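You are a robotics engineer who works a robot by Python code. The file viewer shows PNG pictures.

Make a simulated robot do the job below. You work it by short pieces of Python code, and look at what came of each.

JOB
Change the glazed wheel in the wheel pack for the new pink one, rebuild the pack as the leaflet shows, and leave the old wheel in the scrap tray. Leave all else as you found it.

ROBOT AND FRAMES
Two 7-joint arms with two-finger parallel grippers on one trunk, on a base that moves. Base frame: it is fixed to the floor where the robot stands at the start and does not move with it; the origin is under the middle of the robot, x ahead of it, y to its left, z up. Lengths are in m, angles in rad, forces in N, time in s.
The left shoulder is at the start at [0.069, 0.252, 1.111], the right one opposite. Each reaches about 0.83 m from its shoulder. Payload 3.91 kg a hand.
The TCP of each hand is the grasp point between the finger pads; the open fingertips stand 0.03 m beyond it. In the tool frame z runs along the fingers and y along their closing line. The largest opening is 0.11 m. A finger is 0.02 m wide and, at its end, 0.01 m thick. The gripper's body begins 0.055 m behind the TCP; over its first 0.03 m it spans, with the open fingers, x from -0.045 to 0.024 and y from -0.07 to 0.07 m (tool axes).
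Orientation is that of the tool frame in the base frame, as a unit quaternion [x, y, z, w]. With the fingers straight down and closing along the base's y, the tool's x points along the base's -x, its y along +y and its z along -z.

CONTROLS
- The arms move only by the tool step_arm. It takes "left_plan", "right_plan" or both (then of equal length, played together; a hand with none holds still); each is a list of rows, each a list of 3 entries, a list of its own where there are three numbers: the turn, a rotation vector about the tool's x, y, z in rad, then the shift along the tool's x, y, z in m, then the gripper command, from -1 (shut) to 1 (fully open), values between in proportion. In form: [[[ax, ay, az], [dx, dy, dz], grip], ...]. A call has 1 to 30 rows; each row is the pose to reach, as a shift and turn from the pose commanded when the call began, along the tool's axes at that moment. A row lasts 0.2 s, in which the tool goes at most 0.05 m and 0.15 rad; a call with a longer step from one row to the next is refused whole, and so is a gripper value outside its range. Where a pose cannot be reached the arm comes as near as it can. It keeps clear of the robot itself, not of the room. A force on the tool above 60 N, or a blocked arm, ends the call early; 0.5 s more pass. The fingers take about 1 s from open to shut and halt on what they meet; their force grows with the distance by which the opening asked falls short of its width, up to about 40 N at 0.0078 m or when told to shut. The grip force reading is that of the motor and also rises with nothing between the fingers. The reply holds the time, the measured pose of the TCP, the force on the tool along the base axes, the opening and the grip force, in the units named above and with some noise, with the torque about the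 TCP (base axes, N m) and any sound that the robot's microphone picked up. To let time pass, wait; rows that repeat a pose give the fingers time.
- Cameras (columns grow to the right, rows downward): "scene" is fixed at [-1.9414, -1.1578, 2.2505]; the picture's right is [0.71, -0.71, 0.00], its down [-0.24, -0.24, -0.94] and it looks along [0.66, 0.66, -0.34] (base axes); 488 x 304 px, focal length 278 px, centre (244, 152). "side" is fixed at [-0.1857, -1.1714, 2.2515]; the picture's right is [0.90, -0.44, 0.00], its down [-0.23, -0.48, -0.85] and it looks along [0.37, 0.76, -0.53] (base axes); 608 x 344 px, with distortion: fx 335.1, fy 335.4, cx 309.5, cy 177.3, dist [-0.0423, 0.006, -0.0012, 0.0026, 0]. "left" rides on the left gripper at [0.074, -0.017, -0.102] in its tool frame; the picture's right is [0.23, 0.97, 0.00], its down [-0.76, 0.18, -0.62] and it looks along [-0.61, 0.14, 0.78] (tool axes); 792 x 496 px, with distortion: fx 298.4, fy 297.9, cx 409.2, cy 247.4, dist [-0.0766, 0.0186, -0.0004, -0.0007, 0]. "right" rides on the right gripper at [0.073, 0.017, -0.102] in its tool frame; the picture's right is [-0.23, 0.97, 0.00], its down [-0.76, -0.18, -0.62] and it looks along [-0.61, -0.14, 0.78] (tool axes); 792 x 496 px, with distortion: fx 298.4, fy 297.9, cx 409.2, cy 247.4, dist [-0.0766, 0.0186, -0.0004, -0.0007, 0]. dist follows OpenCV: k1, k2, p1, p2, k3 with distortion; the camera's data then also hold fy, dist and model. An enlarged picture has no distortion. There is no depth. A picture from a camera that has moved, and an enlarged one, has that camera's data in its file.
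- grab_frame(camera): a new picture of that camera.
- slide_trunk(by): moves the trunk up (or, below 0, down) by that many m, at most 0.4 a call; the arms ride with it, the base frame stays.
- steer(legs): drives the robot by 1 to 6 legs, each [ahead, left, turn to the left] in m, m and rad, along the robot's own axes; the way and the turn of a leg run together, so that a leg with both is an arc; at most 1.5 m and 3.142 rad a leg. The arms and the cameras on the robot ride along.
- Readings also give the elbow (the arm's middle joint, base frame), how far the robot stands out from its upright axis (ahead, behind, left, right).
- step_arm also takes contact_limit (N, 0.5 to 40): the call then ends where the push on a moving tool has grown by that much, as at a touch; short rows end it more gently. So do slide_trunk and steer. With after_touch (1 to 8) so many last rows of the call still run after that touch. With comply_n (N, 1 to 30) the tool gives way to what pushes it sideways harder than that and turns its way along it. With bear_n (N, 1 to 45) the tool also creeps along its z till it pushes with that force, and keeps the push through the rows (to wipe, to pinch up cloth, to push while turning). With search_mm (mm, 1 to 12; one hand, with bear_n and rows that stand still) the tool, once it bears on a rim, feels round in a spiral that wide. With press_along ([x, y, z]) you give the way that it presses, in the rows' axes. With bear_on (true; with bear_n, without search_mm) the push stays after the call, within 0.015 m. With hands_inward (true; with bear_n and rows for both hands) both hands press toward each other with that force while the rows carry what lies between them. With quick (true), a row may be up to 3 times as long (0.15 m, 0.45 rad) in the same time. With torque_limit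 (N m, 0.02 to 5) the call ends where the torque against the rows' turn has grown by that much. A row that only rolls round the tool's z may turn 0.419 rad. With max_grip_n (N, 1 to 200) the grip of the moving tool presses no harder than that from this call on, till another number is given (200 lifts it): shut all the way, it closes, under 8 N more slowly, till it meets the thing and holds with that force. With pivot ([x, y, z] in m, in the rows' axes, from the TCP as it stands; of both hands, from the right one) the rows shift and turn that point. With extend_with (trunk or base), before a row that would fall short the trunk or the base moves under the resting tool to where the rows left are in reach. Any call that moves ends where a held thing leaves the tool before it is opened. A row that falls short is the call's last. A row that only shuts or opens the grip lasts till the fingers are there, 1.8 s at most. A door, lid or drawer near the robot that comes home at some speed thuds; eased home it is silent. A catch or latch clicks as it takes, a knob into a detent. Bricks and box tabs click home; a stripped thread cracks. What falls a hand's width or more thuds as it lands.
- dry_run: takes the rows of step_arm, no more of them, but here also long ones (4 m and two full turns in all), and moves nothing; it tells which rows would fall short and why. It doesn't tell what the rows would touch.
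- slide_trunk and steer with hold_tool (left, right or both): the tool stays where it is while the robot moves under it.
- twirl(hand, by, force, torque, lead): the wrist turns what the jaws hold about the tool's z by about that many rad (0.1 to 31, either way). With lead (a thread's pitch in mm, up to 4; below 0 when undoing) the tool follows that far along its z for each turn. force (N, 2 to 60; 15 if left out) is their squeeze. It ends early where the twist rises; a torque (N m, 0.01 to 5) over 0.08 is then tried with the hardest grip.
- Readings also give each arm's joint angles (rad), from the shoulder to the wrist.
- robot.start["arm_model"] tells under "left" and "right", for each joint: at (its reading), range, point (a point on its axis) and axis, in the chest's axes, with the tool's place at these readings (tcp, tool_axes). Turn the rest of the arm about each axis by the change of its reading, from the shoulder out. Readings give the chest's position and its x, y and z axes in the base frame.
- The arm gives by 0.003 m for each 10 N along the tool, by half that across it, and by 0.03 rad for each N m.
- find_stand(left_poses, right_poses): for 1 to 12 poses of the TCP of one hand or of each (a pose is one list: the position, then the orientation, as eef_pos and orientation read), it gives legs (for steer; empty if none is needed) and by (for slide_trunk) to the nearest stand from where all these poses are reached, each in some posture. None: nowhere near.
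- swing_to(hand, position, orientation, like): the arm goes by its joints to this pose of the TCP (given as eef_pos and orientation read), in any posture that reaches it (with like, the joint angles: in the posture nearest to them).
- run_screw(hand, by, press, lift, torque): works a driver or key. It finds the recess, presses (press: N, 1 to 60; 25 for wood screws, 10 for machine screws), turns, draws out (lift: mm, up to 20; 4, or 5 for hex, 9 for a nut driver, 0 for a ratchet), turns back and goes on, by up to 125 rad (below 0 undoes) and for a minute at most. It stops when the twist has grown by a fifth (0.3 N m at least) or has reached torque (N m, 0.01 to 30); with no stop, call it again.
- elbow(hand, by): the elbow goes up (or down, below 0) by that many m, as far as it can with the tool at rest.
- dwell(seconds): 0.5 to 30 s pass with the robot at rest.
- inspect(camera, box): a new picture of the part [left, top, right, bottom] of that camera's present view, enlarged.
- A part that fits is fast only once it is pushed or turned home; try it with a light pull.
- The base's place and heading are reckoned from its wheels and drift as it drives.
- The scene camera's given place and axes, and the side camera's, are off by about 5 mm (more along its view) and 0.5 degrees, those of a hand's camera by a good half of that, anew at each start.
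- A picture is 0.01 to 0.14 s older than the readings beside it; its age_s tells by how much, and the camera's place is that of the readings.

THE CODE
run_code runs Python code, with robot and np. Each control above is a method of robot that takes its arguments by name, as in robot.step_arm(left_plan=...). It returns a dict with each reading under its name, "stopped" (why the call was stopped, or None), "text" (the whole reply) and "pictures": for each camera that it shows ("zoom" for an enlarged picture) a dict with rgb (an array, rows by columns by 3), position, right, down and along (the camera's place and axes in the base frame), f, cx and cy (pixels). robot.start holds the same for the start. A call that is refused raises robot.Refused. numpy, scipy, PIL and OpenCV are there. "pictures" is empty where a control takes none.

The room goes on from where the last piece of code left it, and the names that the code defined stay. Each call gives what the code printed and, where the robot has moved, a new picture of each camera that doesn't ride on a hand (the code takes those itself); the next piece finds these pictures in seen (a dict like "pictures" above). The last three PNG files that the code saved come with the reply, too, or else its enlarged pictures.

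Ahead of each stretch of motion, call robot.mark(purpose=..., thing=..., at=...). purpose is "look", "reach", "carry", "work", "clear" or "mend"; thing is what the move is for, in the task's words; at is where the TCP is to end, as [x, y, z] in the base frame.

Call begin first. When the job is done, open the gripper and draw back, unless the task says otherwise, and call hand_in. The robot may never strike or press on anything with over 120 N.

Request:
begin()

```text
The code runs in /workdir/runs/start0.
t: 0.0
left_eef_pos: [0.4266, 0.2605, 1.2285]
left_orientation: [-0.001, 1.0, 0.0, 0.0]
left_force: [-0.3, 1.1, 0.4]
left_torque: [-0.04, 0.0, 0.02]
left_opening: 0.1098
left_finger_force: 0.1
left_joint angles: [0.045, 2.407, 1.004, 1.684, 2.351, -1.763, 0.791]
left_elbow: [0.2003, 0.456, 1.3407]
right_eef_pos: [0.4216, -0.0957, 1.211]
right_orientation: [0.001, 1.0, 0.001, 0.0]
right_force: [0.2, 0.4, 0.5]
right_torque: [-0.02, 0.0, -0.02]
right_opening: 0.11
right_finger_force: 0.2
right_joint angles: [2.525, 0.412, -1.246, 1.632, -1.082, 2.011, -1.738]
right_elbow: [0.3504, -0.3601, 1.2559]
trunk travel left (down, up): [-0.375, 0.139]
robot x, y, heading: [-0.0016, -0.0023, 0.003]
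stands out: [0.478, 0.3, 0.537, 0.432]
chest position: [0.0502, -0.0012, 1.1211]
chest axes: [[0.8749, 0.0, -0.4843], [0.0, 1.0, 0.0], [0.4843, 0.0, 0.8749]]
at 0 s; pictures: scene, side
```

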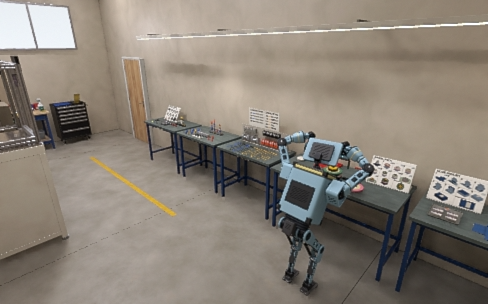

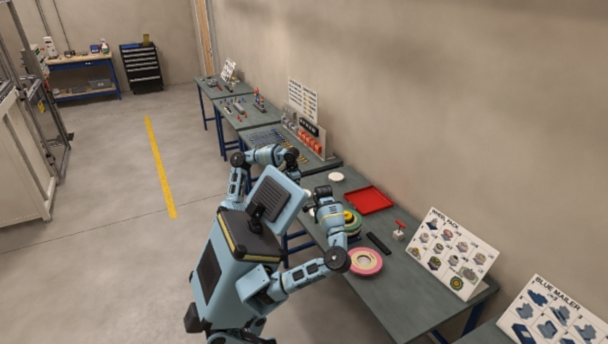

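```python
from PIL import Image
import cv2
print(robot.start.keys())
print(robot.start['arm_model'])
def save(p,name):
    Image.fromarray(p['rgb']).save(name)
r=robot.inspect(camera='side',box=[400,195,510,310]); save(r['pictures']['zoom'],'leaf.png'); print(r['pictures']['zoom']['rgb'].shape)
r=robot.inspect(camera='side',box=[290,160,430,290]); save(r['pictures']['zoom'],'table.png')
r=robot.grab_frame(camera='right'); save(r['pictures']['right'],'right.png'); print({k:v for k,v in r['pictures']['right'].items() if k!='rgb'})
```

```text
dict_keys(['stopped', 'text', 't', 'left_eef_pos', 'left_orientation', 'left_force', 'left_torque', 'left_opening', 'left_finger_force', 'left_joint angles', 'left_elbow', 'right_eef_pos', 'right_orientation', 'right_force', 'right_torque', 'right_opening', 'right_finger_force', 'right_joint angles', 'right_elbow', 'trunk travel left (down, up)', 'robot x, y, heading', 'stands out', 'chest position', 'chest axes', 'pictures', 'arm_model'])
{'left': {'at': [0.04485, 2.40611, 1.00287, 1.68372, 2.35009, -1.76243, 0.79063], 'range': [[-1.15192, 2.96706], [-0.40143, 2.56563], [-2.56563, 2.56563], [0.03491, 2.51327], [-2.86234, 2.86234], [-2.00713, 2.00713], [-3.00197, 3.00197]], 'point': [[0.02, 0.182, 0.0], [0.02, 0.252, 0.0], [0.0167, 0.319, 0.074], [0.0243, 0.4565, 0.2642], [0.0754, 0.4059, 0.3376], [0.1824, 0.2603, 0.4425], [0.2091, 0.2603, 0.3944]], 'axis': [[0.0, -1.0, 0.0], [0.999, 0.0, 0.0448], [0.0332, -0.6709, -0.7408], [0.8584, 0.3988, -0.3227], [-0.5124, 0.6968, -0.5019], [-0.6208, -0.7044, -0.3441], [-0.4849, 0.0001, 0.8746]], 'slides': [False, False, False, False, False, False, False], 'tcp': [0.2746, 0.2603, 0.2763], 'tool_axes': [[-0.8746, -0.0013, -0.4849], [-0.0011, 1.0, -0.0007], [0.4849, -0.0001, -0.8746]]}, 'right': {'at':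 [2.52514, 0.41155, -1.24669, 1.63258, -1.08176, 2.00992, -1.73782], 'range': [[-1.15192, 2.96706], [-0.40143, 2.56563], [-2.56563, 2.56563], [0.03491, 2.51327], [-2.86234, 2.86234], [-2.00713, 2.00713], [-3.00197, 3.00197]], 'point': [[0.02, -0.182, 0.0], [0.02, -0.252, 0.0], [0.0729, -0.2919, 0.0747], [0.1951, -0.3591, 0.2637], [0.2037, -0.2818, 0.3309], [0.1885, -0.0955, 0.4241], [0.2151, -0.0954, 0.376]], 'axis': [[0.0, -1.0, 0.0], [0.8159, 0.0, -0.5782], [0.5299, -0.4001, 0.7478], [-0.8471, -0.2918, 0.4442], [-0.0731, 0.8918, 0.4465], [-0.8626, 0.1681, -0.4771], [0.4841, 0.001, -0.875]], 'slides': [False, False, False, False, False, False, False], 'tcp': [0.2804, -0.0953, 0.2579], 'tool_axes': [[-0.875, 0.002, -0.4841], [0.0013, 1.0, 0.0018], [0.4841, 0.001, -0.875]]}}
(346, 608, 3)
{'position': array([ 0.3504, -0.0787,  1.3119]), 'right': array([2.286e-01, 9.735e-01, 9.000e-04]), 'down': array([ 0.7621, -0.1795,  0.622 ]), 'along': array([ 0.6057, -0.1415, -0.7829]), 'f': 298.4, 'cx': 409.2, 'cy': 247.4, 'fy': 297.9, 'dist': array([-0.0766,  0.0186, -0.0004, -0.0007,  0.    ]), 'model': 'radial', 'age_s': 0.041}
at 0 s; pictures: leaf.png, table.png, right.png
```

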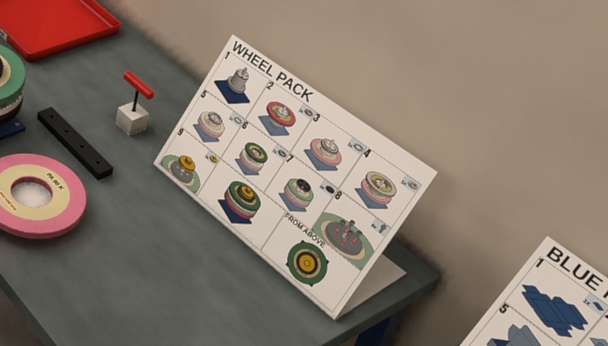

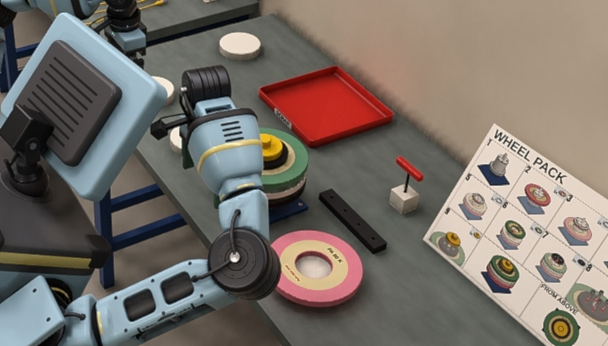

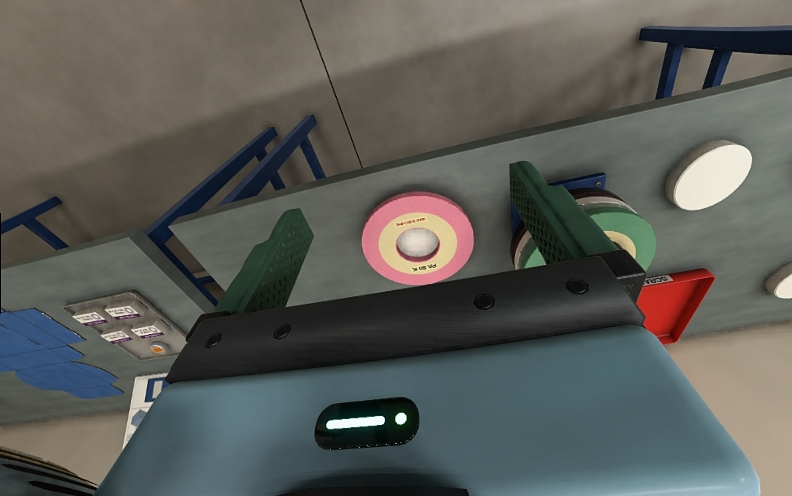

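```python
r=robot.grab_frame(camera='left'); save(r['pictures']['left'],'left.png'); PL0=r['pictures']['left'];print({k:v for k,v in r['pictures']['left'].items() if k!='rgb'})
PR0=robot.grab_frame(camera='right')['pictures']['right']
PS0=robot.grab_frame(camera='side')['pictures']['side']
PC0=robot.grab_frame(camera='scene')['pictures']['scene']
r=robot.inspect(camera='side',box=[405,205,465,260]); save(r['pictures']['zoom'],'leaf1.png'); print(r['pictures']['zoom']['rgb'].shape)
r=robot.inspect(camera='side',box=[435,235,505,305]); save(r['pictures']['zoom'],'leaf2.png'); print({k:v for k,v in r['pictures']['zoom'].items() if k!='rgb'})
```

```text
{'position': array([0.3524, 0.244 , 1.3313]), 'right': array([-2.267e-01,  9.740e-01, -8.000e-04]), 'down': array([0.7612, 0.1777, 0.6237]), 'along': array([ 0.6076,  0.1407, -0.7817]), 'f': 298.4, 'cx': 409.2, 'cy': 247.4, 'fy': 297.9, 'dist': array([-0.0766,  0.0186, -0.0004, -0.0007,  0.    ]), 'model': 'radial', 'age_s': 0.039}
(346, 608, 3)
{'position': array([-0.1857, -1.1714,  2.2515]), 'right': array([ 0.8974, -0.4412,  0.    ]), 'down': array([-0.2338, -0.4757, -0.848 ]), 'along': array([ 0.3741,  0.761 , -0.53  ]), 'f': 1608.3, 'cx': -475.0, 'cy': -278.7, 'age_s': 0.096}
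at 0 s; pictures: left.png, leaf1.png, leaf2.png
```

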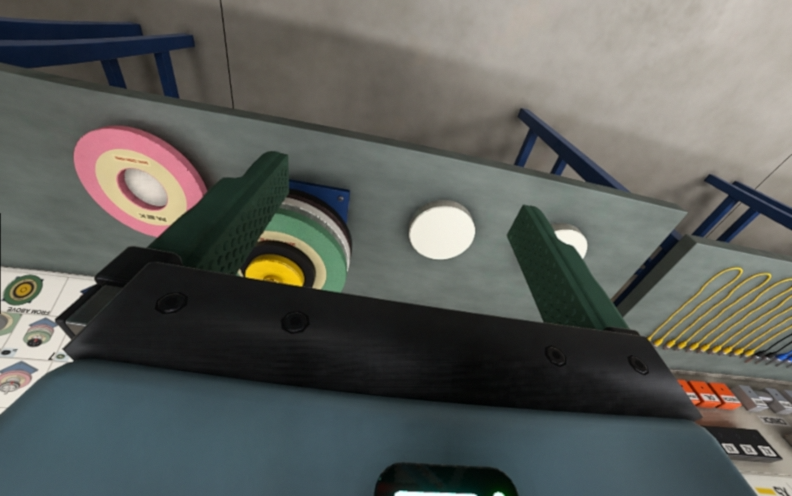

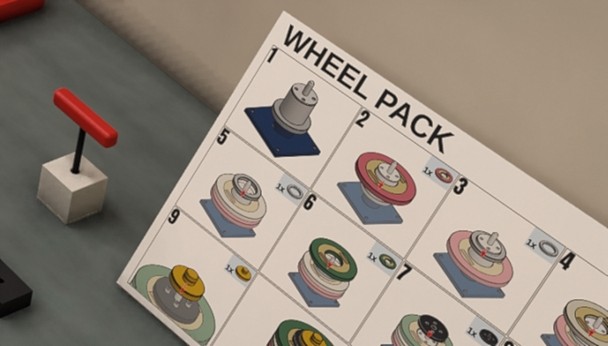

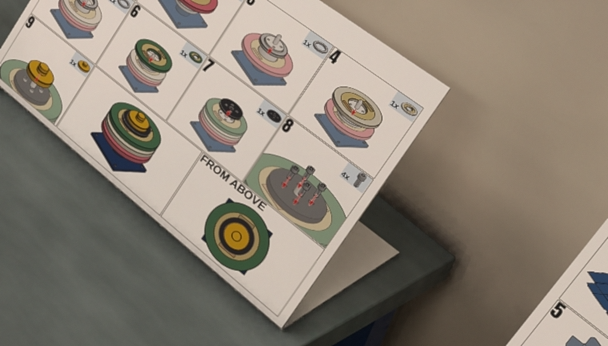

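```python
def zoom(cam,box,name,rot=False):
    r=robot.inspect(camera=cam,box=box); p=r['pictures']['zoom']; 
    im=Image.fromarray(p['rgb'])
    if rot: im=im.rotate(180)
    im.save(name); return p
z1=zoom('side',[325,195,385,245],'a.png')
z2=zoom('left',[215,150,385,300],'b.png')
z3=zoom('right',[490,150,690,300],'c.png')
print(z1['rgb'].shape,z2['rgb'].shape,z3['rgb'].shape)
```

```text
(346, 608, 3) (498, 792, 3) (498, 792, 3)
at 0 s; pictures: a.png, b.png, c.png
```

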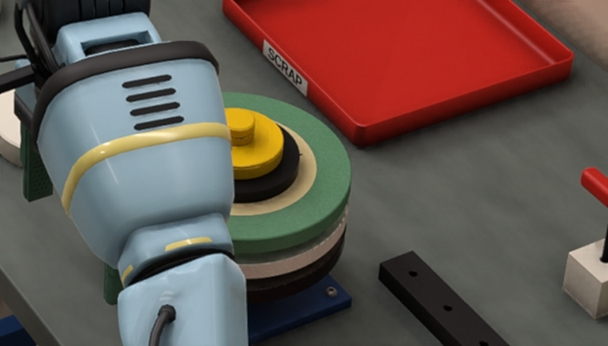

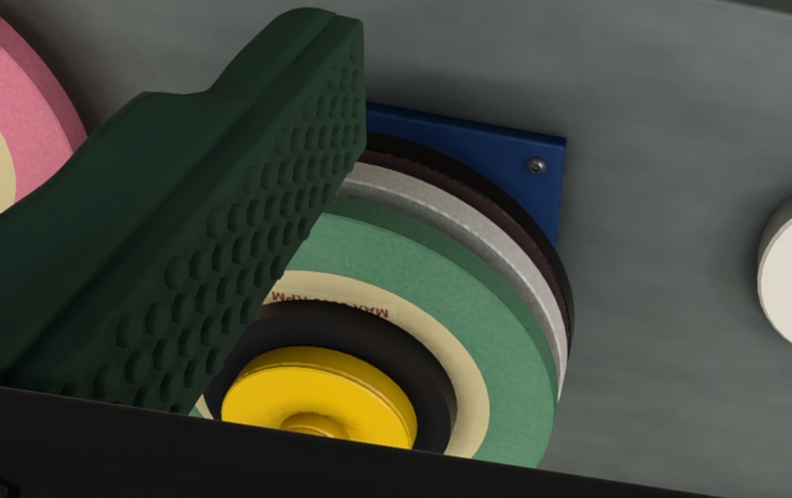

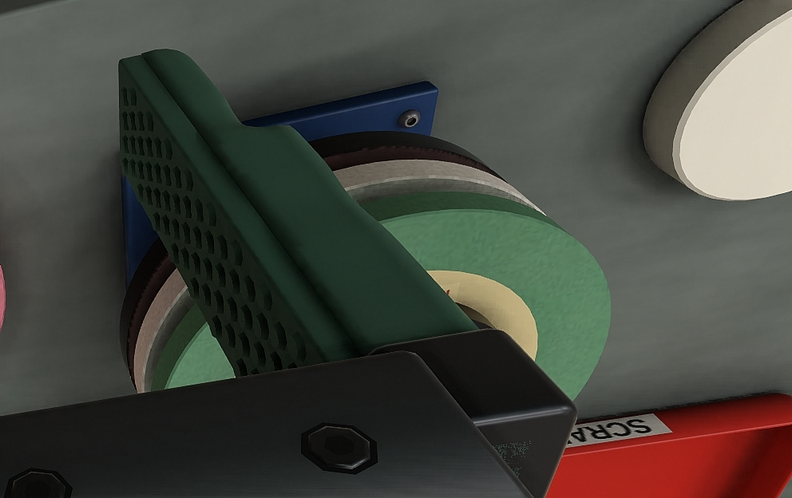

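```python
z4=zoom('side',[402,228,458,278],'a.png')
z5=zoom('side',[445,250,501,300],'b.png')
z6=zoom('scene',[330,145,430,215],'c.png')
```

```text
at 0 s; pictures: a.png, b.png, c.png
```

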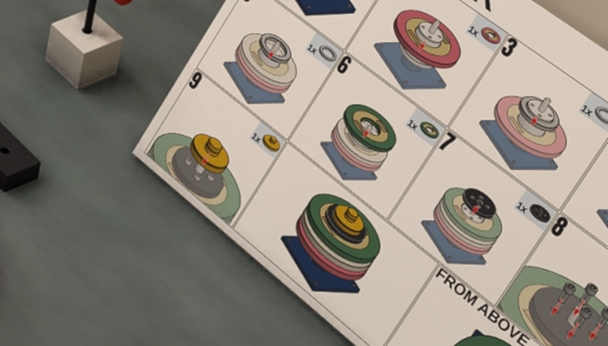

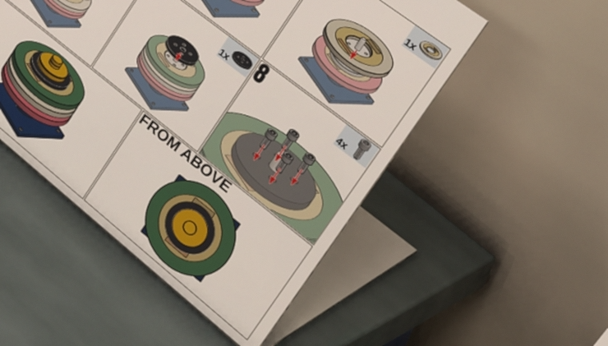

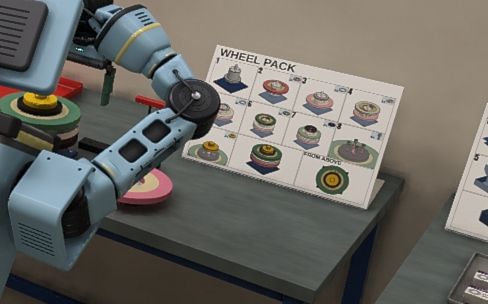

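```python
from scipy.spatial.transform import Rotation as Rot
from scipy.optimize import least_squares
def ray(p,u,v):
    fx=p['f']; fy=p.get('fy',fx)
    if 'dist' in p and p['dist'] is not None:
        K=np.array([[fx,0,p['cx']],[0,fy,p['cy']],[0,0,1.]])
        xy=cv2.undistortPointsIter(np.array([[[u,v]]],float),K,np.array(p['dist'],float),None,None,(3,100,1e-9))[0,0]
    else: xy=np.array([(u-p['cx'])/fx,(v-p['cy'])/fy])
    d=np.array(p['right'])*xy[0]+np.array(p['down'])*xy[1]+np.array(p['along'])
    return np.array(p['position'],float),d/np.linalg.norm(d)
def proj(p,X):
    X=np.atleast_2d(X)-np.array(p['position'])
    x=X@np.array(p['right']);y=X@np.array(p['down']);z=X@np.array(p['along'])
    x=x/z;y=y/z
    if 'dist' in p and p['dist'] is not None:
        k1,k2,p1,p2,k3=p['dist']; r2=x*x+y*y; k=1+k1*r2+k2*r2*r2+k3*r2**3
        x,y=x*k+2*p1*x*y+p2*(r2+2*x*x), y*k+p1*(r2+2*y*y)+2*p2*x*y
    return np.stack([p['cx']+p['f']*x,p['cy']+p.get('fy',p['f'])*y],-1)
def onz(p,u,v,z):
    o,d=ray(p,u,v); return o+d*(z-o[2])/d[2]
def tri(*obs):
    A=np.zeros((3,3));b=np.zeros(3);rs=[]
    for p,u,v in obs:
        o,d=ray(p,u,v);M=np.eye(3)-np.outer(d,d);A+=M;b+=M@o;rs.append((o,M))
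    X=np.linalg.solve(A,b); return X,[round(float(np.linalg.norm(M@(X-o))),4) for o,M in rs]
np.set_printoptions(precision=4,suppress=True,linewidth=160)
print('puck1',tri((PL0,442,233),(PR0,712,176)))
print('pink',tri((PL0,141,182),(PR0,418,241),(PS0,365,261)))
print('baseplate screw',tri((z2,537,165),(z3,410,119)))
print('baseplate corner',tri((z2,566,139),(z3,437,88)))
zA=zoom('left',[60,110,230,250],'a.png')
zB=zoom('right',[345,180,490,295],'b.png')
zC=zoom('side',[340,210,420,285],'c.png')
```

```text
puck1 (array([0.6657, 0.3818, 0.8634]), [0.001, 0.001])
pink (array([ 0.6556, -0.1375,  0.9027]), [0.0037, 0.0031, 0.0026])
baseplate screw (array([0.6373, 0.1837, 0.8607]), [0.0012, 0.0012])
baseplate corner (array([0.6227, 0.1971, 0.8555]), [0.0031, 0.0031])
at 0 s; pictures: a.png, b.png, c.png
```

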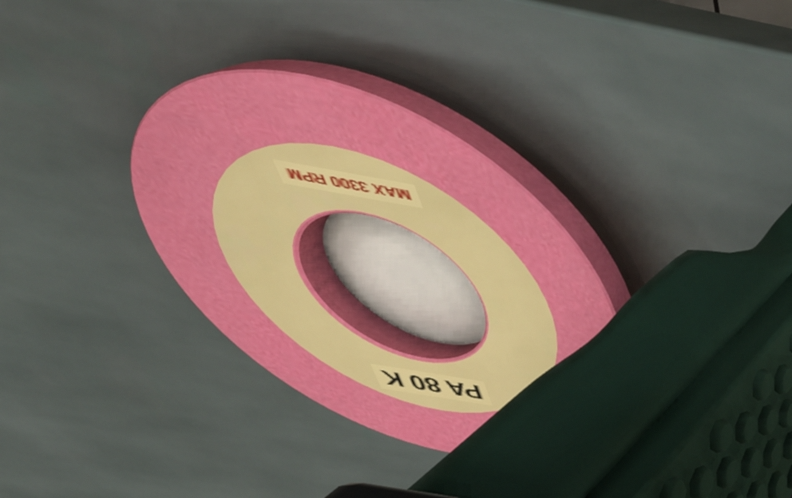

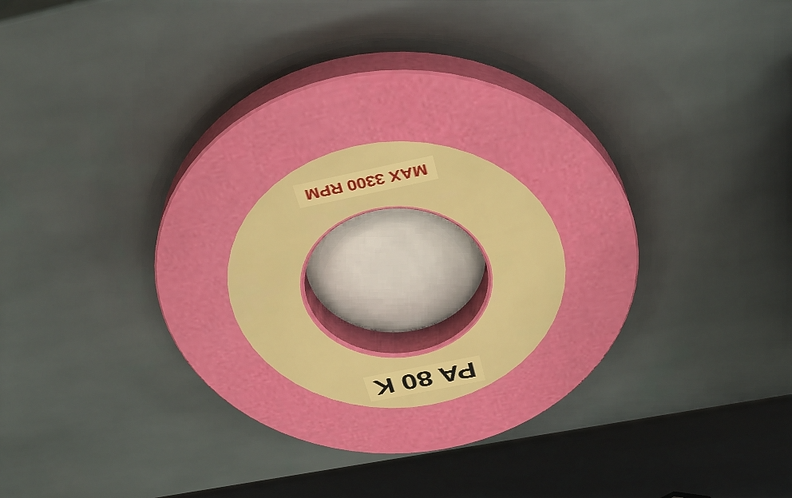

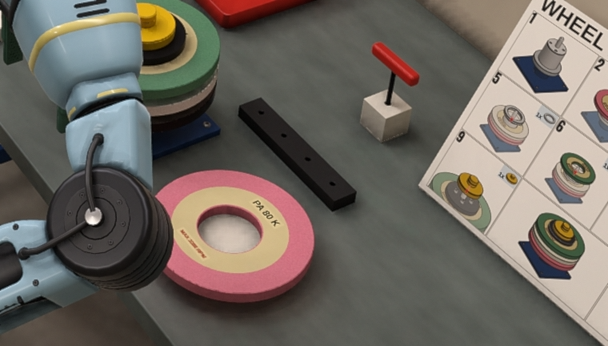

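```python
def fitcirc(obs,x0,fixz=None):
    # obs: list of (p,[(u,v),...])
    def res(q):
        out=[]
        z=q[2] if fixz is None else fixz
        for p,pts in obs:
            for u,v in pts:
                X=onz(p,u,v,z); out.append(np.hypot(X[0]-q[0],X[1]-q[1])-q[3])
        if fixz is not None: out.append(q[2]-fixz)
        return out
    s=least_squares(res,x0); return s.x,np.std(s.fun)
def drawc(p,circs,name,pts=[]):
    im=p['rgb'].copy()
    for c in circs:
        t=np.linspace(0,2*np.pi,240)
        uv=proj(p,np.stack([c[0]+c[3]*np.cos(t),c[1]+c[3]*np.sin(t),c[2]+0*t],-1))
        for u,v in uv:
            if 0<=u<im.shape[1]-1 and 0<=v<im.shape[0]-1: im[int(round(v)),int(round(u))]=(0,255,255)
    for X in pts:
        u,v=proj(p,X)[0]; cv2.drawMarker(im,(int(round(u)),int(round(v))),(255,0,255),cv2.MARKER_CROSS,10,1)
    Image.fromarray(im).save(name)
print('pink outer',fitcirc([(zA,[(131,165),(250,69),(450,452),(300,393),(180,277),(450,138),(580,262)]),(zB,[(155,270),(638,260),(397,70),(397,453)])],[.65,-.13,.9,.1]))
print('pink label',fitcirc([(zA,[(213,210),(303,143),(557,350),(478,412)]),(zB,[(228,275),(565,270),(397,141),(397,408)])],[.65,-.13,.9,.07]))
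print('pink bore',fitcirc([(zA,[(299,247),(345,212),(486,320),(440,357)]),(zB,[(305,282),(488,280),(397,209),(397,353)])],[.65,-.13,.9,.04]))
print('green',fitcirc([(z1,[(351,175),(270,96),(280,234),(330,210),(320,117)]),(z2,[(400,221),(500,289),(555,410),(540,462),(330,212)]),(z3,[(470,209),(610,315),(560,235),(580,395),(380,225),(166,385)])],[.7,.1,.98,.1]))
print('yellow',fitcirc([(z1,[(283,140),(262,113),(250,167),(275,157)]),(z2,[(222,410),(300,366),(400,420),(360,380)])],[.7,.1,1.0,.035]))
for nm,(u,v) in dict(h1=(262,112),h2=(284,135),h3=(308,159),h4=(333,183)).items(): print(nm,onz(zC,u,v,0.87))
print('key',onz(zC,388,102,0.89),onz(zC,387,142,0.845))
for uv in [(343,195),(373,186),(393,204),(364,215),(336,175),(305,192),(310,211)]: print(uv,onz(PS0,*uv,0.865))
print(onz(PL0,570,240,0.8634), onz(PR0,785,280,0.8634))
```

```text
pink outer (array([ 0.6624, -0.1364,  0.909 ,  0.0976]), np.float64(0.0016391792986036535))
pink label (array([ 0.6644, -0.1368,  0.9067,  0.0691]), np.float64(0.001283738449660227))
pink bore (array([ 0.6641, -0.1366,  0.9059,  0.0376]), np.float64(0.0007194375281680208))
green (array([0.6952, 0.1237, 0.9916, 0.0953]), np.float64(0.005341372866557156))
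yellow (array([0.8016, 0.1084, 0.9731, 0.0837]), np.float64(0.011888716960348782))
h1 [0.8361 0.0536 0.87  ]
h2 [0.836  0.0037 0.87  ]
h3 [ 0.8372 -0.047   0.87  ]
h4 [ 0.8394 -0.0964  0.87  ]
key [ 0.9834 -0.0218  0.89  ] [ 0.9696 -0.0467  0.845 ]
(343, 195) [0.9033 0.4974 0.865 ]
(373, 186) [1.1658 0.4988 0.865 ]
(393, 204) [1.1581 0.2505 0.865 ]
(364, 215) [0.9089 0.2377 0.865 ]
(336, 175) [0.9957 0.7578 0.865 ]
(305, 192) [0.6743 0.6524 0.865 ]
(310, 211) [0.6073 0.4342 0.865 ]
[0.6241 0.6388 0.8634] [0.9912 0.6644 0.8634]
at 0 s; pictures: none, as the robot has not moved
```

```python
zD=zoom('left',[395,185,495,275],'a.png')
zE=zoom('right',[650,125,770,225],'b.png')
zF=zoom('side',[290,160,400,222],'c.png')
```

```text
at 0 s; pictures: a.png, b.png, c.png
```

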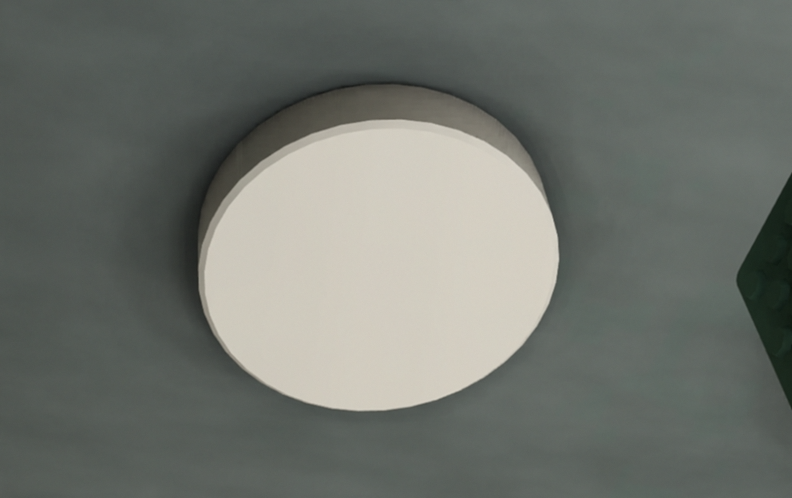

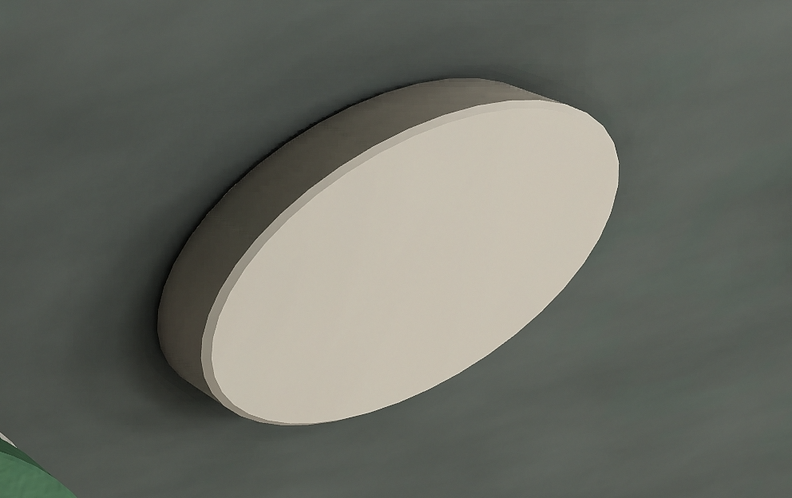

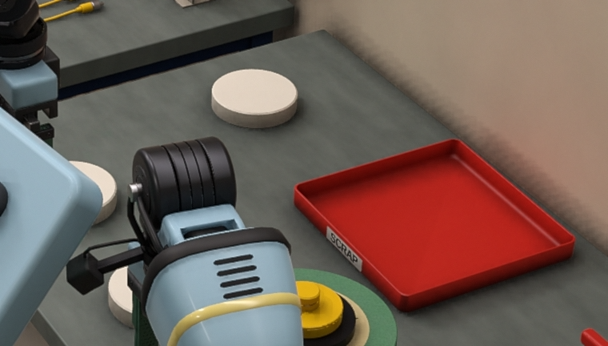

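```python
c,e=fitcirc([(zD,[(198,275),(558,255),(385,120),(365,410),(260,160),(490,368),(250,376),(510,157)]),(zE,[(202,355),(619,170),(530,100),(290,425),(400,132),(450,368),(290,205),(570,270)])],[.66,.38,.86,.06]);print('puck1 top',c,e)
for z in (0.83,0.835,0.84,0.845,0.85):
    print(z,[round(float(np.hypot(*(onz(p,u,v,z)[:2]-c[:2]))),4) for p,u,v in [(zD,385,83),(zD,280,110),(zE,157,330),(zE,460,78),(zE,280,153)]])
# bench front edge
for z in (0.84,0.85,0.86):
    print(z,[onz(PL0,u,v,z)[:2] for u,v in [(100,88),(400,150),(686,211)]],[onz(PR0,u,v,z)[:2] for u,v in [(168,226),(400,170),(700,96)]])
print('tray',[onz(zF,u,v,0.87) for u,v in [(295,187),(456,139),(575,238),(402,298)]])
print('puck3',onz(zF,254,91,0.865),'puck2',onz(zF,75,186,0.865))
dn=[0,1,0,0]
for poses in ([[0.70,0.12,1.15]+dn],[[0.98,-0.02,1.0]+dn],[[0.84,-0.1,0.9]+dn,[0.98,-0.02,1.0]+dn,[0.70,0.12,1.2]+dn]):
    print(robot.find_stand(right_poses=poses)['text'])
```

```text
puck1 top [0.672  0.3829 0.8614 0.0621] 0.0017956035954760636
0.83 [0.0596, 0.0596, 0.0569, 0.0585, 0.0487]
0.835 [0.0624, 0.0622, 0.0591, 0.0594, 0.0537]
0.84 [0.0652, 0.0648, 0.0617, 0.0609, 0.0589]
0.845 [0.068, 0.0674, 0.0647, 0.0629, 0.064]
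0.85 [0.0708, 0.0701, 0.068, 0.0653, 0.0692]
0.84 [array([ 0.5342, -0.2079]), array([0.5335, 0.2699]), array([0.5149, 0.8578])] [array([ 0.5524, -0.6192]), array([ 0.5499, -0.141 ]), array([0.5308, 0.3334])]
0.85 [array([ 0.5305, -0.1987]), array([0.5298, 0.2693]), array([0.5116, 0.8453])] [array([ 0.5481, -0.6077]), array([ 0.5457, -0.1397]), array([0.527 , 0.3246])]
0.86 [array([ 0.5268, -0.1895]), array([0.5261, 0.2688]), array([0.5083, 0.8328])] [array([ 0.5439, -0.5963]), array([ 0.5415, -0.1383]), array([0.5232, 0.3159])]
tray [array([0.9109, 0.504 , 0.87  ]), array([1.1666, 0.5056, 0.87  ]), array([1.1684, 0.2525, 0.87  ]), array([0.9053, 0.2469, 0.87  ])]
puck3 [0.9864 0.7411 0.865 ] puck2 [0.6568 0.6395 0.865 ]
legs: [[0.225, 0.15, 0.0]]
by: 0.0
legs: [[0.45, 0.075, 0.0]]
by: 0.0
legs: [[0.3, 0.075, 0.0], [0.0, 0.0, 0.524]]
by: 0.0
at 0 s; pictures: scene, side
```

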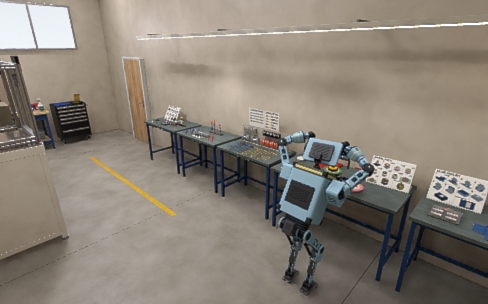

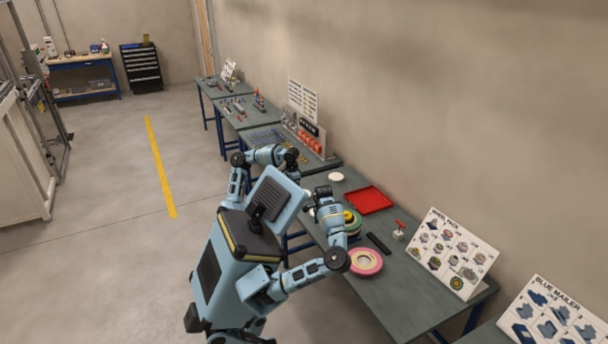

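```python
zG=zoom('scene',[322,165,372,200],'a.png')
zH=zoom('side',[365,210,425,250],'b.png')
zI=zoom('scene',[295,185,345,300],'c.png')
print(zG['f'],zH['f'])
```

```text
2413.6 2864.6
at 0 s; pictures: a.png, b.png, c.png
```

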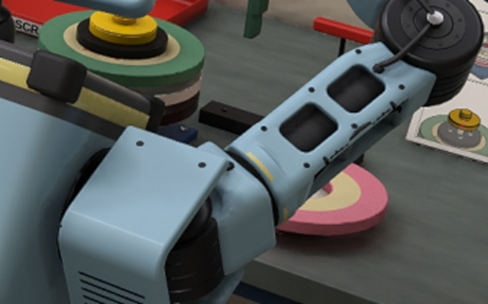

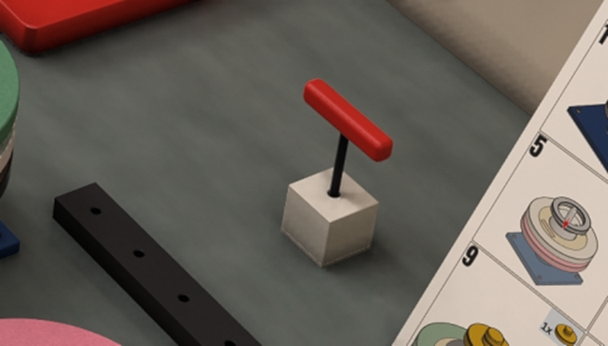

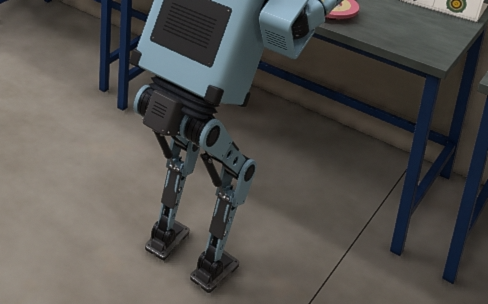

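```python
AM=robot.start['arm_model']
def fk(hand,q):
    m=AM[hand]; R=np.eye(3); t=np.zeros(3); pts=[]
    for i in range(7):
        a=np.array(m['axis'][i]); a=a/np.linalg.norm(a); p=np.array(m['point'][i])
        pts.append(R@p+t)
        Ri=Rot.from_rotvec(a*(q[i]-m['at'][i])).as_matrix()
        t=R@(p-Ri@p)+t; R=R@Ri
    Rt=np.array(m['tool_axes']).T
    return R@np.array(m['tcp'])+t, R@Rt, pts
def chest(r): return np.array(r['chest position']),np.array(r['chest axes']).T
cp,cR=chest(robot.start)
for h in ('left','right'):
    p,R,pts=fk(h,robot.start[h+'_joint angles']); print(cp+cR@p,(cR@R).round(2).tolist(),[ (cp+cR@x).round(3).tolist() for x in pts])
def ik(hand,P,R,cp,cR,q0,w=0.003):
    rg=np.array(AM[hand]['range']); Pl=cR.T@(np.array(P)-cp); Rl=cR.T@R; q0=np.clip(q0,rg[:,0]+.03,rg[:,1]-.03)
    def res(q):
        p,Rr,_=fk(hand,q); return np.r_[p-Pl,0.3*Rot.from_matrix(Rr@Rl.T).as_rotvec(),w*(q-q0)]
    s=least_squares(res,q0,bounds=(rg[:,0]+.02,rg[:,1]-.02)); return s.x,float(np.linalg.norm(s.fun[:6]))
def Rdown(yaw=0.):
    return Rot.from_euler('z',yaw).as_matrix()@np.diag([-1.,1,-1])
print('key',tri((zH,346,118),(zG,343,28)),onz(zH,334,194,0.885),onz(zH,325,265,0.84),onz(zH,325,222,0.885))
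print('cap top',tri((z1,238,117),(zG,125,3)))
print('pink',fitcirc([(zA,[(131,165),(250,69),(450,452),(300,393),(180,277),(450,138),(580,262)]),(zB,[(155,270),(638,260),(397,70),(397,453)]),(zC,[(315,237),(215,169),(240,292),(175,262),(280,187)]),(zG,[(388,197),(320,224),(355,168),(370,215)])],[.65,-.13,.9,.1]))
```

```text
[0.4239 0.2586 1.2301] [[-1.0, -0.0, 0.0], [-0.0, 1.0, 0.0], [-0.0, 0.0, -1.0]] [[0.068, 0.181, 1.111], [0.068, 0.251, 1.111], [0.101, 0.318, 1.178], [0.199, 0.455, 1.341], [0.28, 0.404, 1.38], [0.424, 0.259, 1.42], [0.424, 0.259, 1.365]]
[ 0.4206 -0.0969  1.2112] [[-1.0, 0.0, -0.0], [0.0, 1.0, 0.0], [0.0, 0.0, -1.0]] [[0.068, -0.183, 1.111], [0.068, -0.253, 1.111], [0.15, -0.293, 1.151], [0.349, -0.36, 1.257], [0.389, -0.283, 1.312], [0.421, -0.097, 1.401], [0.421, -0.097, 1.346]]
key (array([ 0.9252, -0.0706,  1.0264]), [0.0091, 0.0091]) [ 0.9857 -0.0199  0.885 ] [ 0.9699 -0.0394  0.84  ] [ 0.9611 -0.0405  0.885 ]
cap top (array([0.6593, 0.0933, 1.0895]), [0.0104, 0.0104])
pink (array([ 0.6547, -0.1329,  0.9239,  0.0957]), np.float64(0.011432045474276025))
at 0 s; pictures: none, as the robot has not moved
```

```python
for i in range(4):
    r=robot.grab_frame(camera='right'); print(r['text'][:300].replace('\n',' | ')); print(r['pictures']['right']['position'],r['pictures']['right']['along'])
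print(r.keys())
def pose(r,h): return np.array(r[h+'_eef_pos'],float),Rot.from_quat(r[h+'_orientation']).as_matrix()
def row(P0,R0,P,R,g):
    return [Rot.from_matrix(R0.T@R).as_rotvec().tolist(),(R0.T@(np.array(P)-P0)).tolist(),float(g)]
S=robot.start
def dry(b,L=None,Rr=None,S=S):
    kw={}
    b=np.array([b[0],b[1],0])
    if L: kw['left_plan']=[row(*pose(S,'left'),np.array(P)-b,R,1) for P,R in L]
    if Rr: kw['right_plan']=[row(*pose(S,'right'),np.array(P)-b,R,1) for P,R in Rr]
    return robot.dry_run(**kw)['text']
b=(0.33,0.1)
print(dry(b,Rr=[([0.985,-0.02,1.1],Rdown(0)),([0.985,-0.02,0.97],Rdown(np.pi/2)),([0.985,-0.02,1.1],Rdown(np.pi/2)),([0.69,0.125,1.15],Rdown(np.pi/2)),([0.69,0.125,1.08],Rdown(0))]))
print(dry(b,L=[([0.69,0.22,1.15],Rdown(-np.pi/2)),([0.69,0.22,0.92],Rdown(-np.pi/2))],Rr=[([0.69,0.03,1.15],Rdown(np.pi/2)),([0.69,0.03,0.92],Rdown(np.pi/2))]))
```

```text
taken
[ 0.3504 -0.0787  1.3119] [ 0.6057 -0.1415 -0.7829]
taken
[ 0.3504 -0.0787  1.3119] [ 0.6057 -0.1415 -0.7829]
taken
[ 0.3504 -0.0787  1.3119] [ 0.6057 -0.1415 -0.7829]
taken
[ 0.3504 -0.0787  1.3119] [ 0.6057 -0.1415 -0.7829]
dict_keys(['stopped', 'text', 'taken', 'pictures'])
right hand would fall short: row 2, 3, 4 (row 2: joint 7 at its end (1 is at the shoulder); short by 0.088 m and 1.065 rad; another posture of the arm reaches the last pose; with extend_with the robot looks for a place from which the rows are in reach)
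every row is in reach
at 0 s; pictures: scene, side
```

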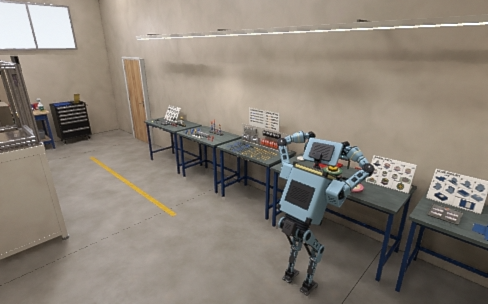

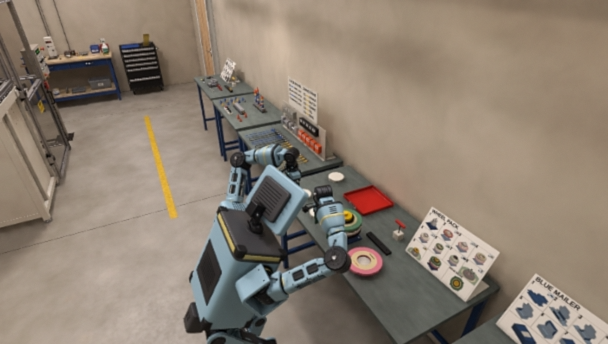

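```python
def track(hand,poses,b,q=None,cp=cp,cR=cR,n=8,start=None,show=True):
    q=np.array(S[hand+'_joint angles']) if q is None else q
    c=cp+np.array([b[0],b[1],0])
    p,R,_=fk(hand,q); P0=c+cR@p; R0=cR@R
    for P,R1 in poses:
        rv=Rot.from_matrix(R1@R0.T).as_rotvec()
        for s in np.linspace(0,1,n+1)[1:]:
            q,e=ik(hand,P0+(np.array(P)-P0)*s,Rot.from_rotvec(rv*s).as_matrix()@R0,c,cR,q)
        P0=np.array(P,float);R0=R1
        if show: print(hand,P0,'yaw',round(float(np.arctan2(-R1[1,0],-R1[0,0])),2),q.round(2),round(e,4),'elbow',(c+cR@fk(hand,q)[2][3]).round(2))
    return q
b=(0.33,0.1)
track('right',[([0.985,-0.02,1.1],Rdown(0)),([0.985,-0.02,0.97],Rdown(np.pi/2)),([0.69,0.125,1.15],Rdown(np.pi/2)),([0.69,0.125,1.08],Rdown(0)),([0.837,-0.05,0.9],Rdown(0))],b)
track('right',[([0.985,-0.02,1.1],Rdown(0)),([0.985,-0.02,0.97],Rdown(-np.pi/2)),([0.69,0.125,1.15],Rdown(-np.pi/2)),([0.69,0.125,1.08],Rdown(0))],b)
track('right',[([0.69,0.03,1.15],Rdown(np.pi/2)),([0.69,0.03,0.92],Rdown(np.pi/2)),([0.67,0.29,0.92],Rdown(np.pi/2)),([0.66,-0.23,0.92],Rdown(np.pi/2))],b)
track('left',[([0.69,0.125,1.05],Rdown(0)),([0.837,-0.09,0.9],Rdown(-0.5)),([0.69,0.22,1.15],Rdown(-np.pi/2)),([0.69,0.22,0.92],Rdown(-np.pi/2)),([0.67,0.48,0.92],Rdown(-np.pi/2)),([0.66,-0.04,0.92],Rdown(-np.pi/2))],b)
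```

```text
right [ 0.985 -0.02   1.1  ] yaw -0.0 [ 2.35  0.08 -1.5   0.62 -1.48  1.85 -2.58] 0.0001 elbow [ 0.72 -0.15  1.2 ]
right [ 0.985 -0.02   0.97 ] yaw 1.57 [ 2.72  0.18 -2.52  1.8  -1.57  0.63 -2.98] 0.1791 elbow [ 0.68 -0.19  1.29]
right [0.69  0.125 1.15 ] yaw 1.57 [ 2.33  0.08 -1.11  1.72 -1.23  1.99 -2.94] 0.0 elbow [ 0.72 -0.15  1.21]
right [0.69  0.125 1.08 ] yaw -0.0 [ 2.37  0.16 -1.37  1.85 -1.22  1.72 -1.4 ] 0.0 elbow [ 0.71 -0.18  1.21]
right [ 0.837 -0.05   0.9  ] yaw -0.0 [ 2.06  0.61 -1.61  1.77 -1.6   1.53 -1.98] 0.0 elbow [ 0.69 -0.32  1.1 ]
right [ 0.985 -0.02   1.1  ] yaw -0.0 [ 2.35  0.08 -1.5   0.62 -1.48  1.85 -2.58] 0.0001 elbow [ 0.72 -0.15  1.2 ]
right [ 0.985 -0.02   0.97 ] yaw -1.57 [ 2.16  0.2  -1.57  0.88 -1.52  1.63 -0.89] 0.0 elbow [ 0.73 -0.19  1.14]
right [0.69  0.125 1.15 ] yaw -1.57 [ 2.52  0.15 -1.33  1.72 -1.08  1.79  0.11] 0.0 elbow [ 0.7  -0.17  1.26]
right [0.69  0.125 1.08 ] yaw -0.0 [ 2.24  0.13 -1.24  1.85 -1.3   1.85 -1.35] 0.0 elbow [ 0.73 -0.17  1.18]
right [0.69 0.03 1.15] yaw 1.57 [ 2.32  0.36 -1.1   1.94 -1.12  1.99 -2.98] 0.0015 elbow [ 0.71 -0.25  1.2 ]
right [0.69 0.03 0.92] yaw 1.57 [ 2.04  0.47 -1.54  2.2  -1.59  1.6  -2.98] 0.001 elbow [ 0.71 -0.28  1.1 ]
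right [0.67 0.29 0.92] yaw 1.57 [ 2.05 -0.33 -1.55  1.44 -1.6   1.59 -2.94] 0.0 elbow [ 0.7  -0.02  1.1 ]
right [ 0.66 -0.23  0.92] yaw 1.57 [ 2.75  0.79 -2.55  2.49 -1.75  1.08 -2.98] 0.1104 elbow [ 0.61 -0.38  1.25]
left [0.69  0.125 1.05 ] yaw -0.0 [-0.65  2.55  1.57  2.2   1.97 -1.44  1.6 ] 0.0676 elbow [0.67 0.51 1.23]
left [ 0.837 -0.09   0.9  ] yaw -0.5 [-1.13  2.55  1.55  2.02  1.45 -1.11  0.94] 0.2663 elbow [0.69 0.51 1.09]
left [0.69 0.22 1.15] yaw -1.57 [-0.45  2.53  1.63  2.01  2.21 -1.71 -0.11] 0.0 elbow [0.63 0.52 1.28]
left [0.69 0.22 0.92] yaw -1.57 [-0.82  2.52  1.31  2.29  1.65 -1.35  0.06] 0.0 elbow [0.68 0.52 1.17]
left [0.67 0.48 0.92] yaw -1.57 [-0.73  1.6   1.22  2.36  1.57 -1.56 -0.76] 0.0 elbow [0.44 0.68 1.11]
left [ 0.66 -0.04  0.92] yaw -1.57 [-1.11  2.55  1.57  2.32  1.49 -1.23  0.16] 0.2081 elbow [0.69 0.51 1.1 ]
at 0 s; pictures: none, as the robot has not moved
```

```python
rng=np.random.default_rng(0)
def sols(hand,P,R,b,n=30):
    rg=np.array(AM[hand]['range']); out=[]
    c=cp+np.array([b[0],b[1],0])
    for i in range(n):
        q,e=ik(hand,P,R,c,cR,rng.uniform(rg[:,0],rg[:,1]),w=1e-4)
        if e<1e-3: out.append((round(float(np.min(np.minimum(q-rg[:,0],rg[:,1]-q))),2),q.round(2).tolist(),(c+cR@fk(hand,q)[2][3]).round(2).tolist()))
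    return sorted(out,reverse=True)
for s in sols('left',[0.69,0.22,1.18],Rdown(-0.8),b,24): print(s)
```

```text
(0.2, [2.76, 0.59, -1.53, 1.94, -0.88, 1.74, -2.52], [0.62, 0.51, 1.3])
(0.05, [2.48, 0.54, -1.18, 1.94, -0.99, 1.96, -2.36], [0.67, 0.5, 1.24])
(0.03, [2.46, 0.54, -1.16, 1.94, 2.14, -1.97, 0.8], [0.67, 0.5, 1.23])
(0.02, [2.45, 0.53, -1.14, 1.94, -1.01, 1.99, -2.34], [0.67, 0.5, 1.23])
(0.02, [2.45, 0.53, -1.15, 1.94, 2.14, -1.98, 0.8], [0.67, 0.5, 1.23])
(0.02, [2.45, 0.53, -1.15, 1.94, -1.0, 1.98, -2.34], [0.67, 0.5, 1.23])
(0.02, [2.44, 0.53, -1.14, 1.94, 2.14, -1.99, 0.81], [0.67, 0.5, 1.23])
(0.02, [2.44, 0.53, -1.14, 1.94, 2.13, -1.99, 0.81], [0.67, 0.5, 1.23])
(0.02, [-0.34, 2.55, 1.57, 1.94, 2.28, -1.72, 0.6], [0.62, 0.51, 1.31])
(0.02, [-0.34, 2.55, 1.57, 1.94, -0.86, 1.72, -2.54], [0.62, 0.51, 1.31])
(0.02, [-0.34, 2.55, 1.57, 1.94, -0.86, 1.72, -2.54], [0.62, 0.51, 1.31])
at 0 s; pictures: none, as the robot has not moved
```

```python
qL0=np.array(S['left_joint angles']); qR0=np.array(S['right_joint angles'])
for tgt,yaw in (([0.36,0.14,1.18],-0.8),([0.36,0.26,1.18],-0.8),([0.33,0.34,1.15],-0.5)):
    qA,e=ik('left',tgt,Rdown(yaw),cp,cR,np.array([2.6,0.5,-1.35,1.9,2.2,-1.85,0.7]));print(qA.round(2),e)
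    print([ (cp+cR@fk('left',qL0+(qA-qL0)*s)[0]).round(2).tolist() for s in np.linspace(0,1,7)])
def grips(C,phi,rr=0.0935):
    o=np.array([-np.cos(phi),-np.sin(phi),0]); C=np.array(C,float)
    return (C-o*rr,Rdown(phi-np.pi)),(C+o*rr,Rdown(phi))
def marg(h,q):
    rg=np.array(AM[h]['range']); m=np.minimum(q-rg[:,0],rg[:,1]-q); return f'j{m.argmin()+1}:{m.min():.2f}'
for b in ((0.33,0.1),(0.30,0.05)):
  c=cp+np.array([b[0],b[1],0])
  for nm,C in dict(packhi=[.69,.125,1.1],packlo=[.69,.125,.93],puck1=[.672,.383,.9],pink=[.663,-.137,.92]).items():
    for phi in (30,45,60,75):
        L,Rr=grips(C,np.radians(phi))
        ql,el=ik('left',*L,c,cR,np.array([2.2,0.4,-1.45,1.9,1.7,-1.6,0.])); qr,er=ik('right',*Rr,c,cR,np.array([2.2,0.4,-1.45,1.9,-1.5,1.6,-2.]))
        print(b,nm,phi,'L',marg('left',ql),round(el,3),'R',marg('right',qr),round(er,3))
```

```text
[ 2.6   0.63 -1.33  1.96  2.2  -1.88  0.68] 5.95514573703208e-06
[[0.42, 0.26, 1.23], [0.38, 0.39, 1.24], [0.35, 0.45, 1.2], [0.37, 0.42, 1.15], [0.39, 0.33, 1.15], [0.39, 0.22, 1.17], [0.36, 0.14, 1.18]]
[ 2.64  0.97 -1.38  2.03  2.19 -1.99  0.42] 2.4109450504619746e-05
[[0.42, 0.26, 1.23], [0.37, 0.38, 1.25], [0.33, 0.45, 1.21], [0.33, 0.45, 1.17], [0.35, 0.39, 1.15], [0.37, 0.32, 1.16], [0.36, 0.26, 1.18]]
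[ 2.84  1.26 -1.63  2.15  2.17 -1.99  0.51] 6.98764552270246e-05
[[0.42, 0.26, 1.23], [0.37, 0.38, 1.25], [0.32, 0.46, 1.22], [0.3, 0.47, 1.17], [0.32, 0.43, 1.13], [0.33, 0.38, 1.13], [0.33, 0.34, 1.15]]
(0.33, 0.1) packhi 30 L j6:0.11 0.0 R j6:0.32 0.0
(0.33, 0.1) packhi 45 L j6:0.12 0.0 R j6:0.26 0.0
(0.33, 0.1) packhi 60 L j6:0.14 0.0 R j6:0.20 0.0
(0.33, 0.1) packhi 75 L j6:0.16 0.0 R j6:0.15 0.0
(0.33, 0.1) packlo 30 L j6:0.43 0.0 R j4:0.20 0.0
(0.33, 0.1) packlo 45 L j6:0.43 0.0 R j4:0.19 0.0
(0.33, 0.1) packlo 60 L j4:0.40 0.0 R j4:0.21 0.0
(0.33, 0.1) packlo 75 L j4:0.31 0.0 R j4:0.25 0.0
(0.33, 0.1) puck1 30 L j4:0.39 0.0 R j2:0.02 0.038
(0.33, 0.1) puck1 45 L j4:0.35 0.0 R j2:0.02 0.018
(0.33, 0.1) puck1 60 L j4:0.30 0.0 R j2:0.02 0.002
(0.33, 0.1) puck1 75 L j4:0.24 0.0 R j2:0.05 0.0
(0.33, 0.1) pink 30 L j2:0.08 0.0 R j4:0.02 0.063
(0.33, 0.1) pink 45 L j2:0.14 0.0 R j4:0.02 0.048
(0.33, 0.1) pink 60 L j2:0.19 0.0 R j4:0.02 0.038
(0.33, 0.1) pink 75 L j2:0.22 0.0 R j6:0.02 0.075
(0.3, 0.05) packhi 30 L j6:0.09 0.0 R j6:0.29 0.0
(0.3, 0.05) packhi 45 L j6:0.10 0.0 R j6:0.24 0.0
(0.3, 0.05) packhi 60 L j6:0.10 0.0 R j6:0.19 0.0
(0.3, 0.05) packhi 75 L j6:0.12 0.0 R j6:0.15 0.0
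(0.3, 0.05) packlo 30 L j6:0.42 0.0 R j4:0.41 0.0
(0.3, 0.05) packlo 45 L j6:0.42 0.0 R j4:0.40 0.0
(0.3, 0.05) packlo 60 L j6:0.42 0.0 R j4:0.41 0.0
(0.3, 0.05) packlo 75 L j4:0.36 0.0 R j7:0.31 0.0
(0.3, 0.05) puck1 30 L j6:0.49 0.0 R j2:0.02 0.073
(0.3, 0.05) puck1 45 L j6:0.49 0.0 R j2:0.02 0.054
(0.3, 0.05) puck1 60 L j4:0.48 0.0 R j2:0.02 0.04
(0.3, 0.05) puck1 75 L j4:0.42 0.0 R j2:0.02 0.03
(0.3, 0.05) pink 30 L j2:0.23 0.0 R j4:0.02 0.039
(0.3, 0.05) pink 45 L j2:0.30 0.0 R j4:0.02 0.028
(0.3, 0.05) pink 60 L j2:0.35 0.0 R j4:0.02 0.011
(0.3, 0.05) pink 75 L j2:0.37 0.0 R j4:0.02 0.039
at 0 s; pictures: none, as the robot has not moved
```

```python
def quat(R): return Rot.from_matrix(R).as_quat().tolist()
tgt=[0.38,0.19,1.19]
qA,e=ik('left',tgt,Rdown(-0.8),cp,cR,np.array([2.6,0.5,-1.35,1.9,2.2,-1.85,0.7]));print(qA.round(2),e)
robot.mark(purpose='reach',thing='yellow cap',at=[0.71,0.27,1.19])
try:
    r=robot.swing_to(hand='left',position=tgt,orientation=quat(Rdown(-0.8)),like=qA.tolist()); print(r['text'])
    S=r
    PL1=robot.grab_frame(camera='left')['pictures']['left']; save(PL1,'a.png')
except robot.Refused as ex: print('refused',ex)
```

```text
[ 2.59  0.75 -1.33  1.92  2.17 -1.96  0.55] 1.1186021719635597e-05
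refused it found no way there; nothing moved
at 0 s; pictures: scene, side
```

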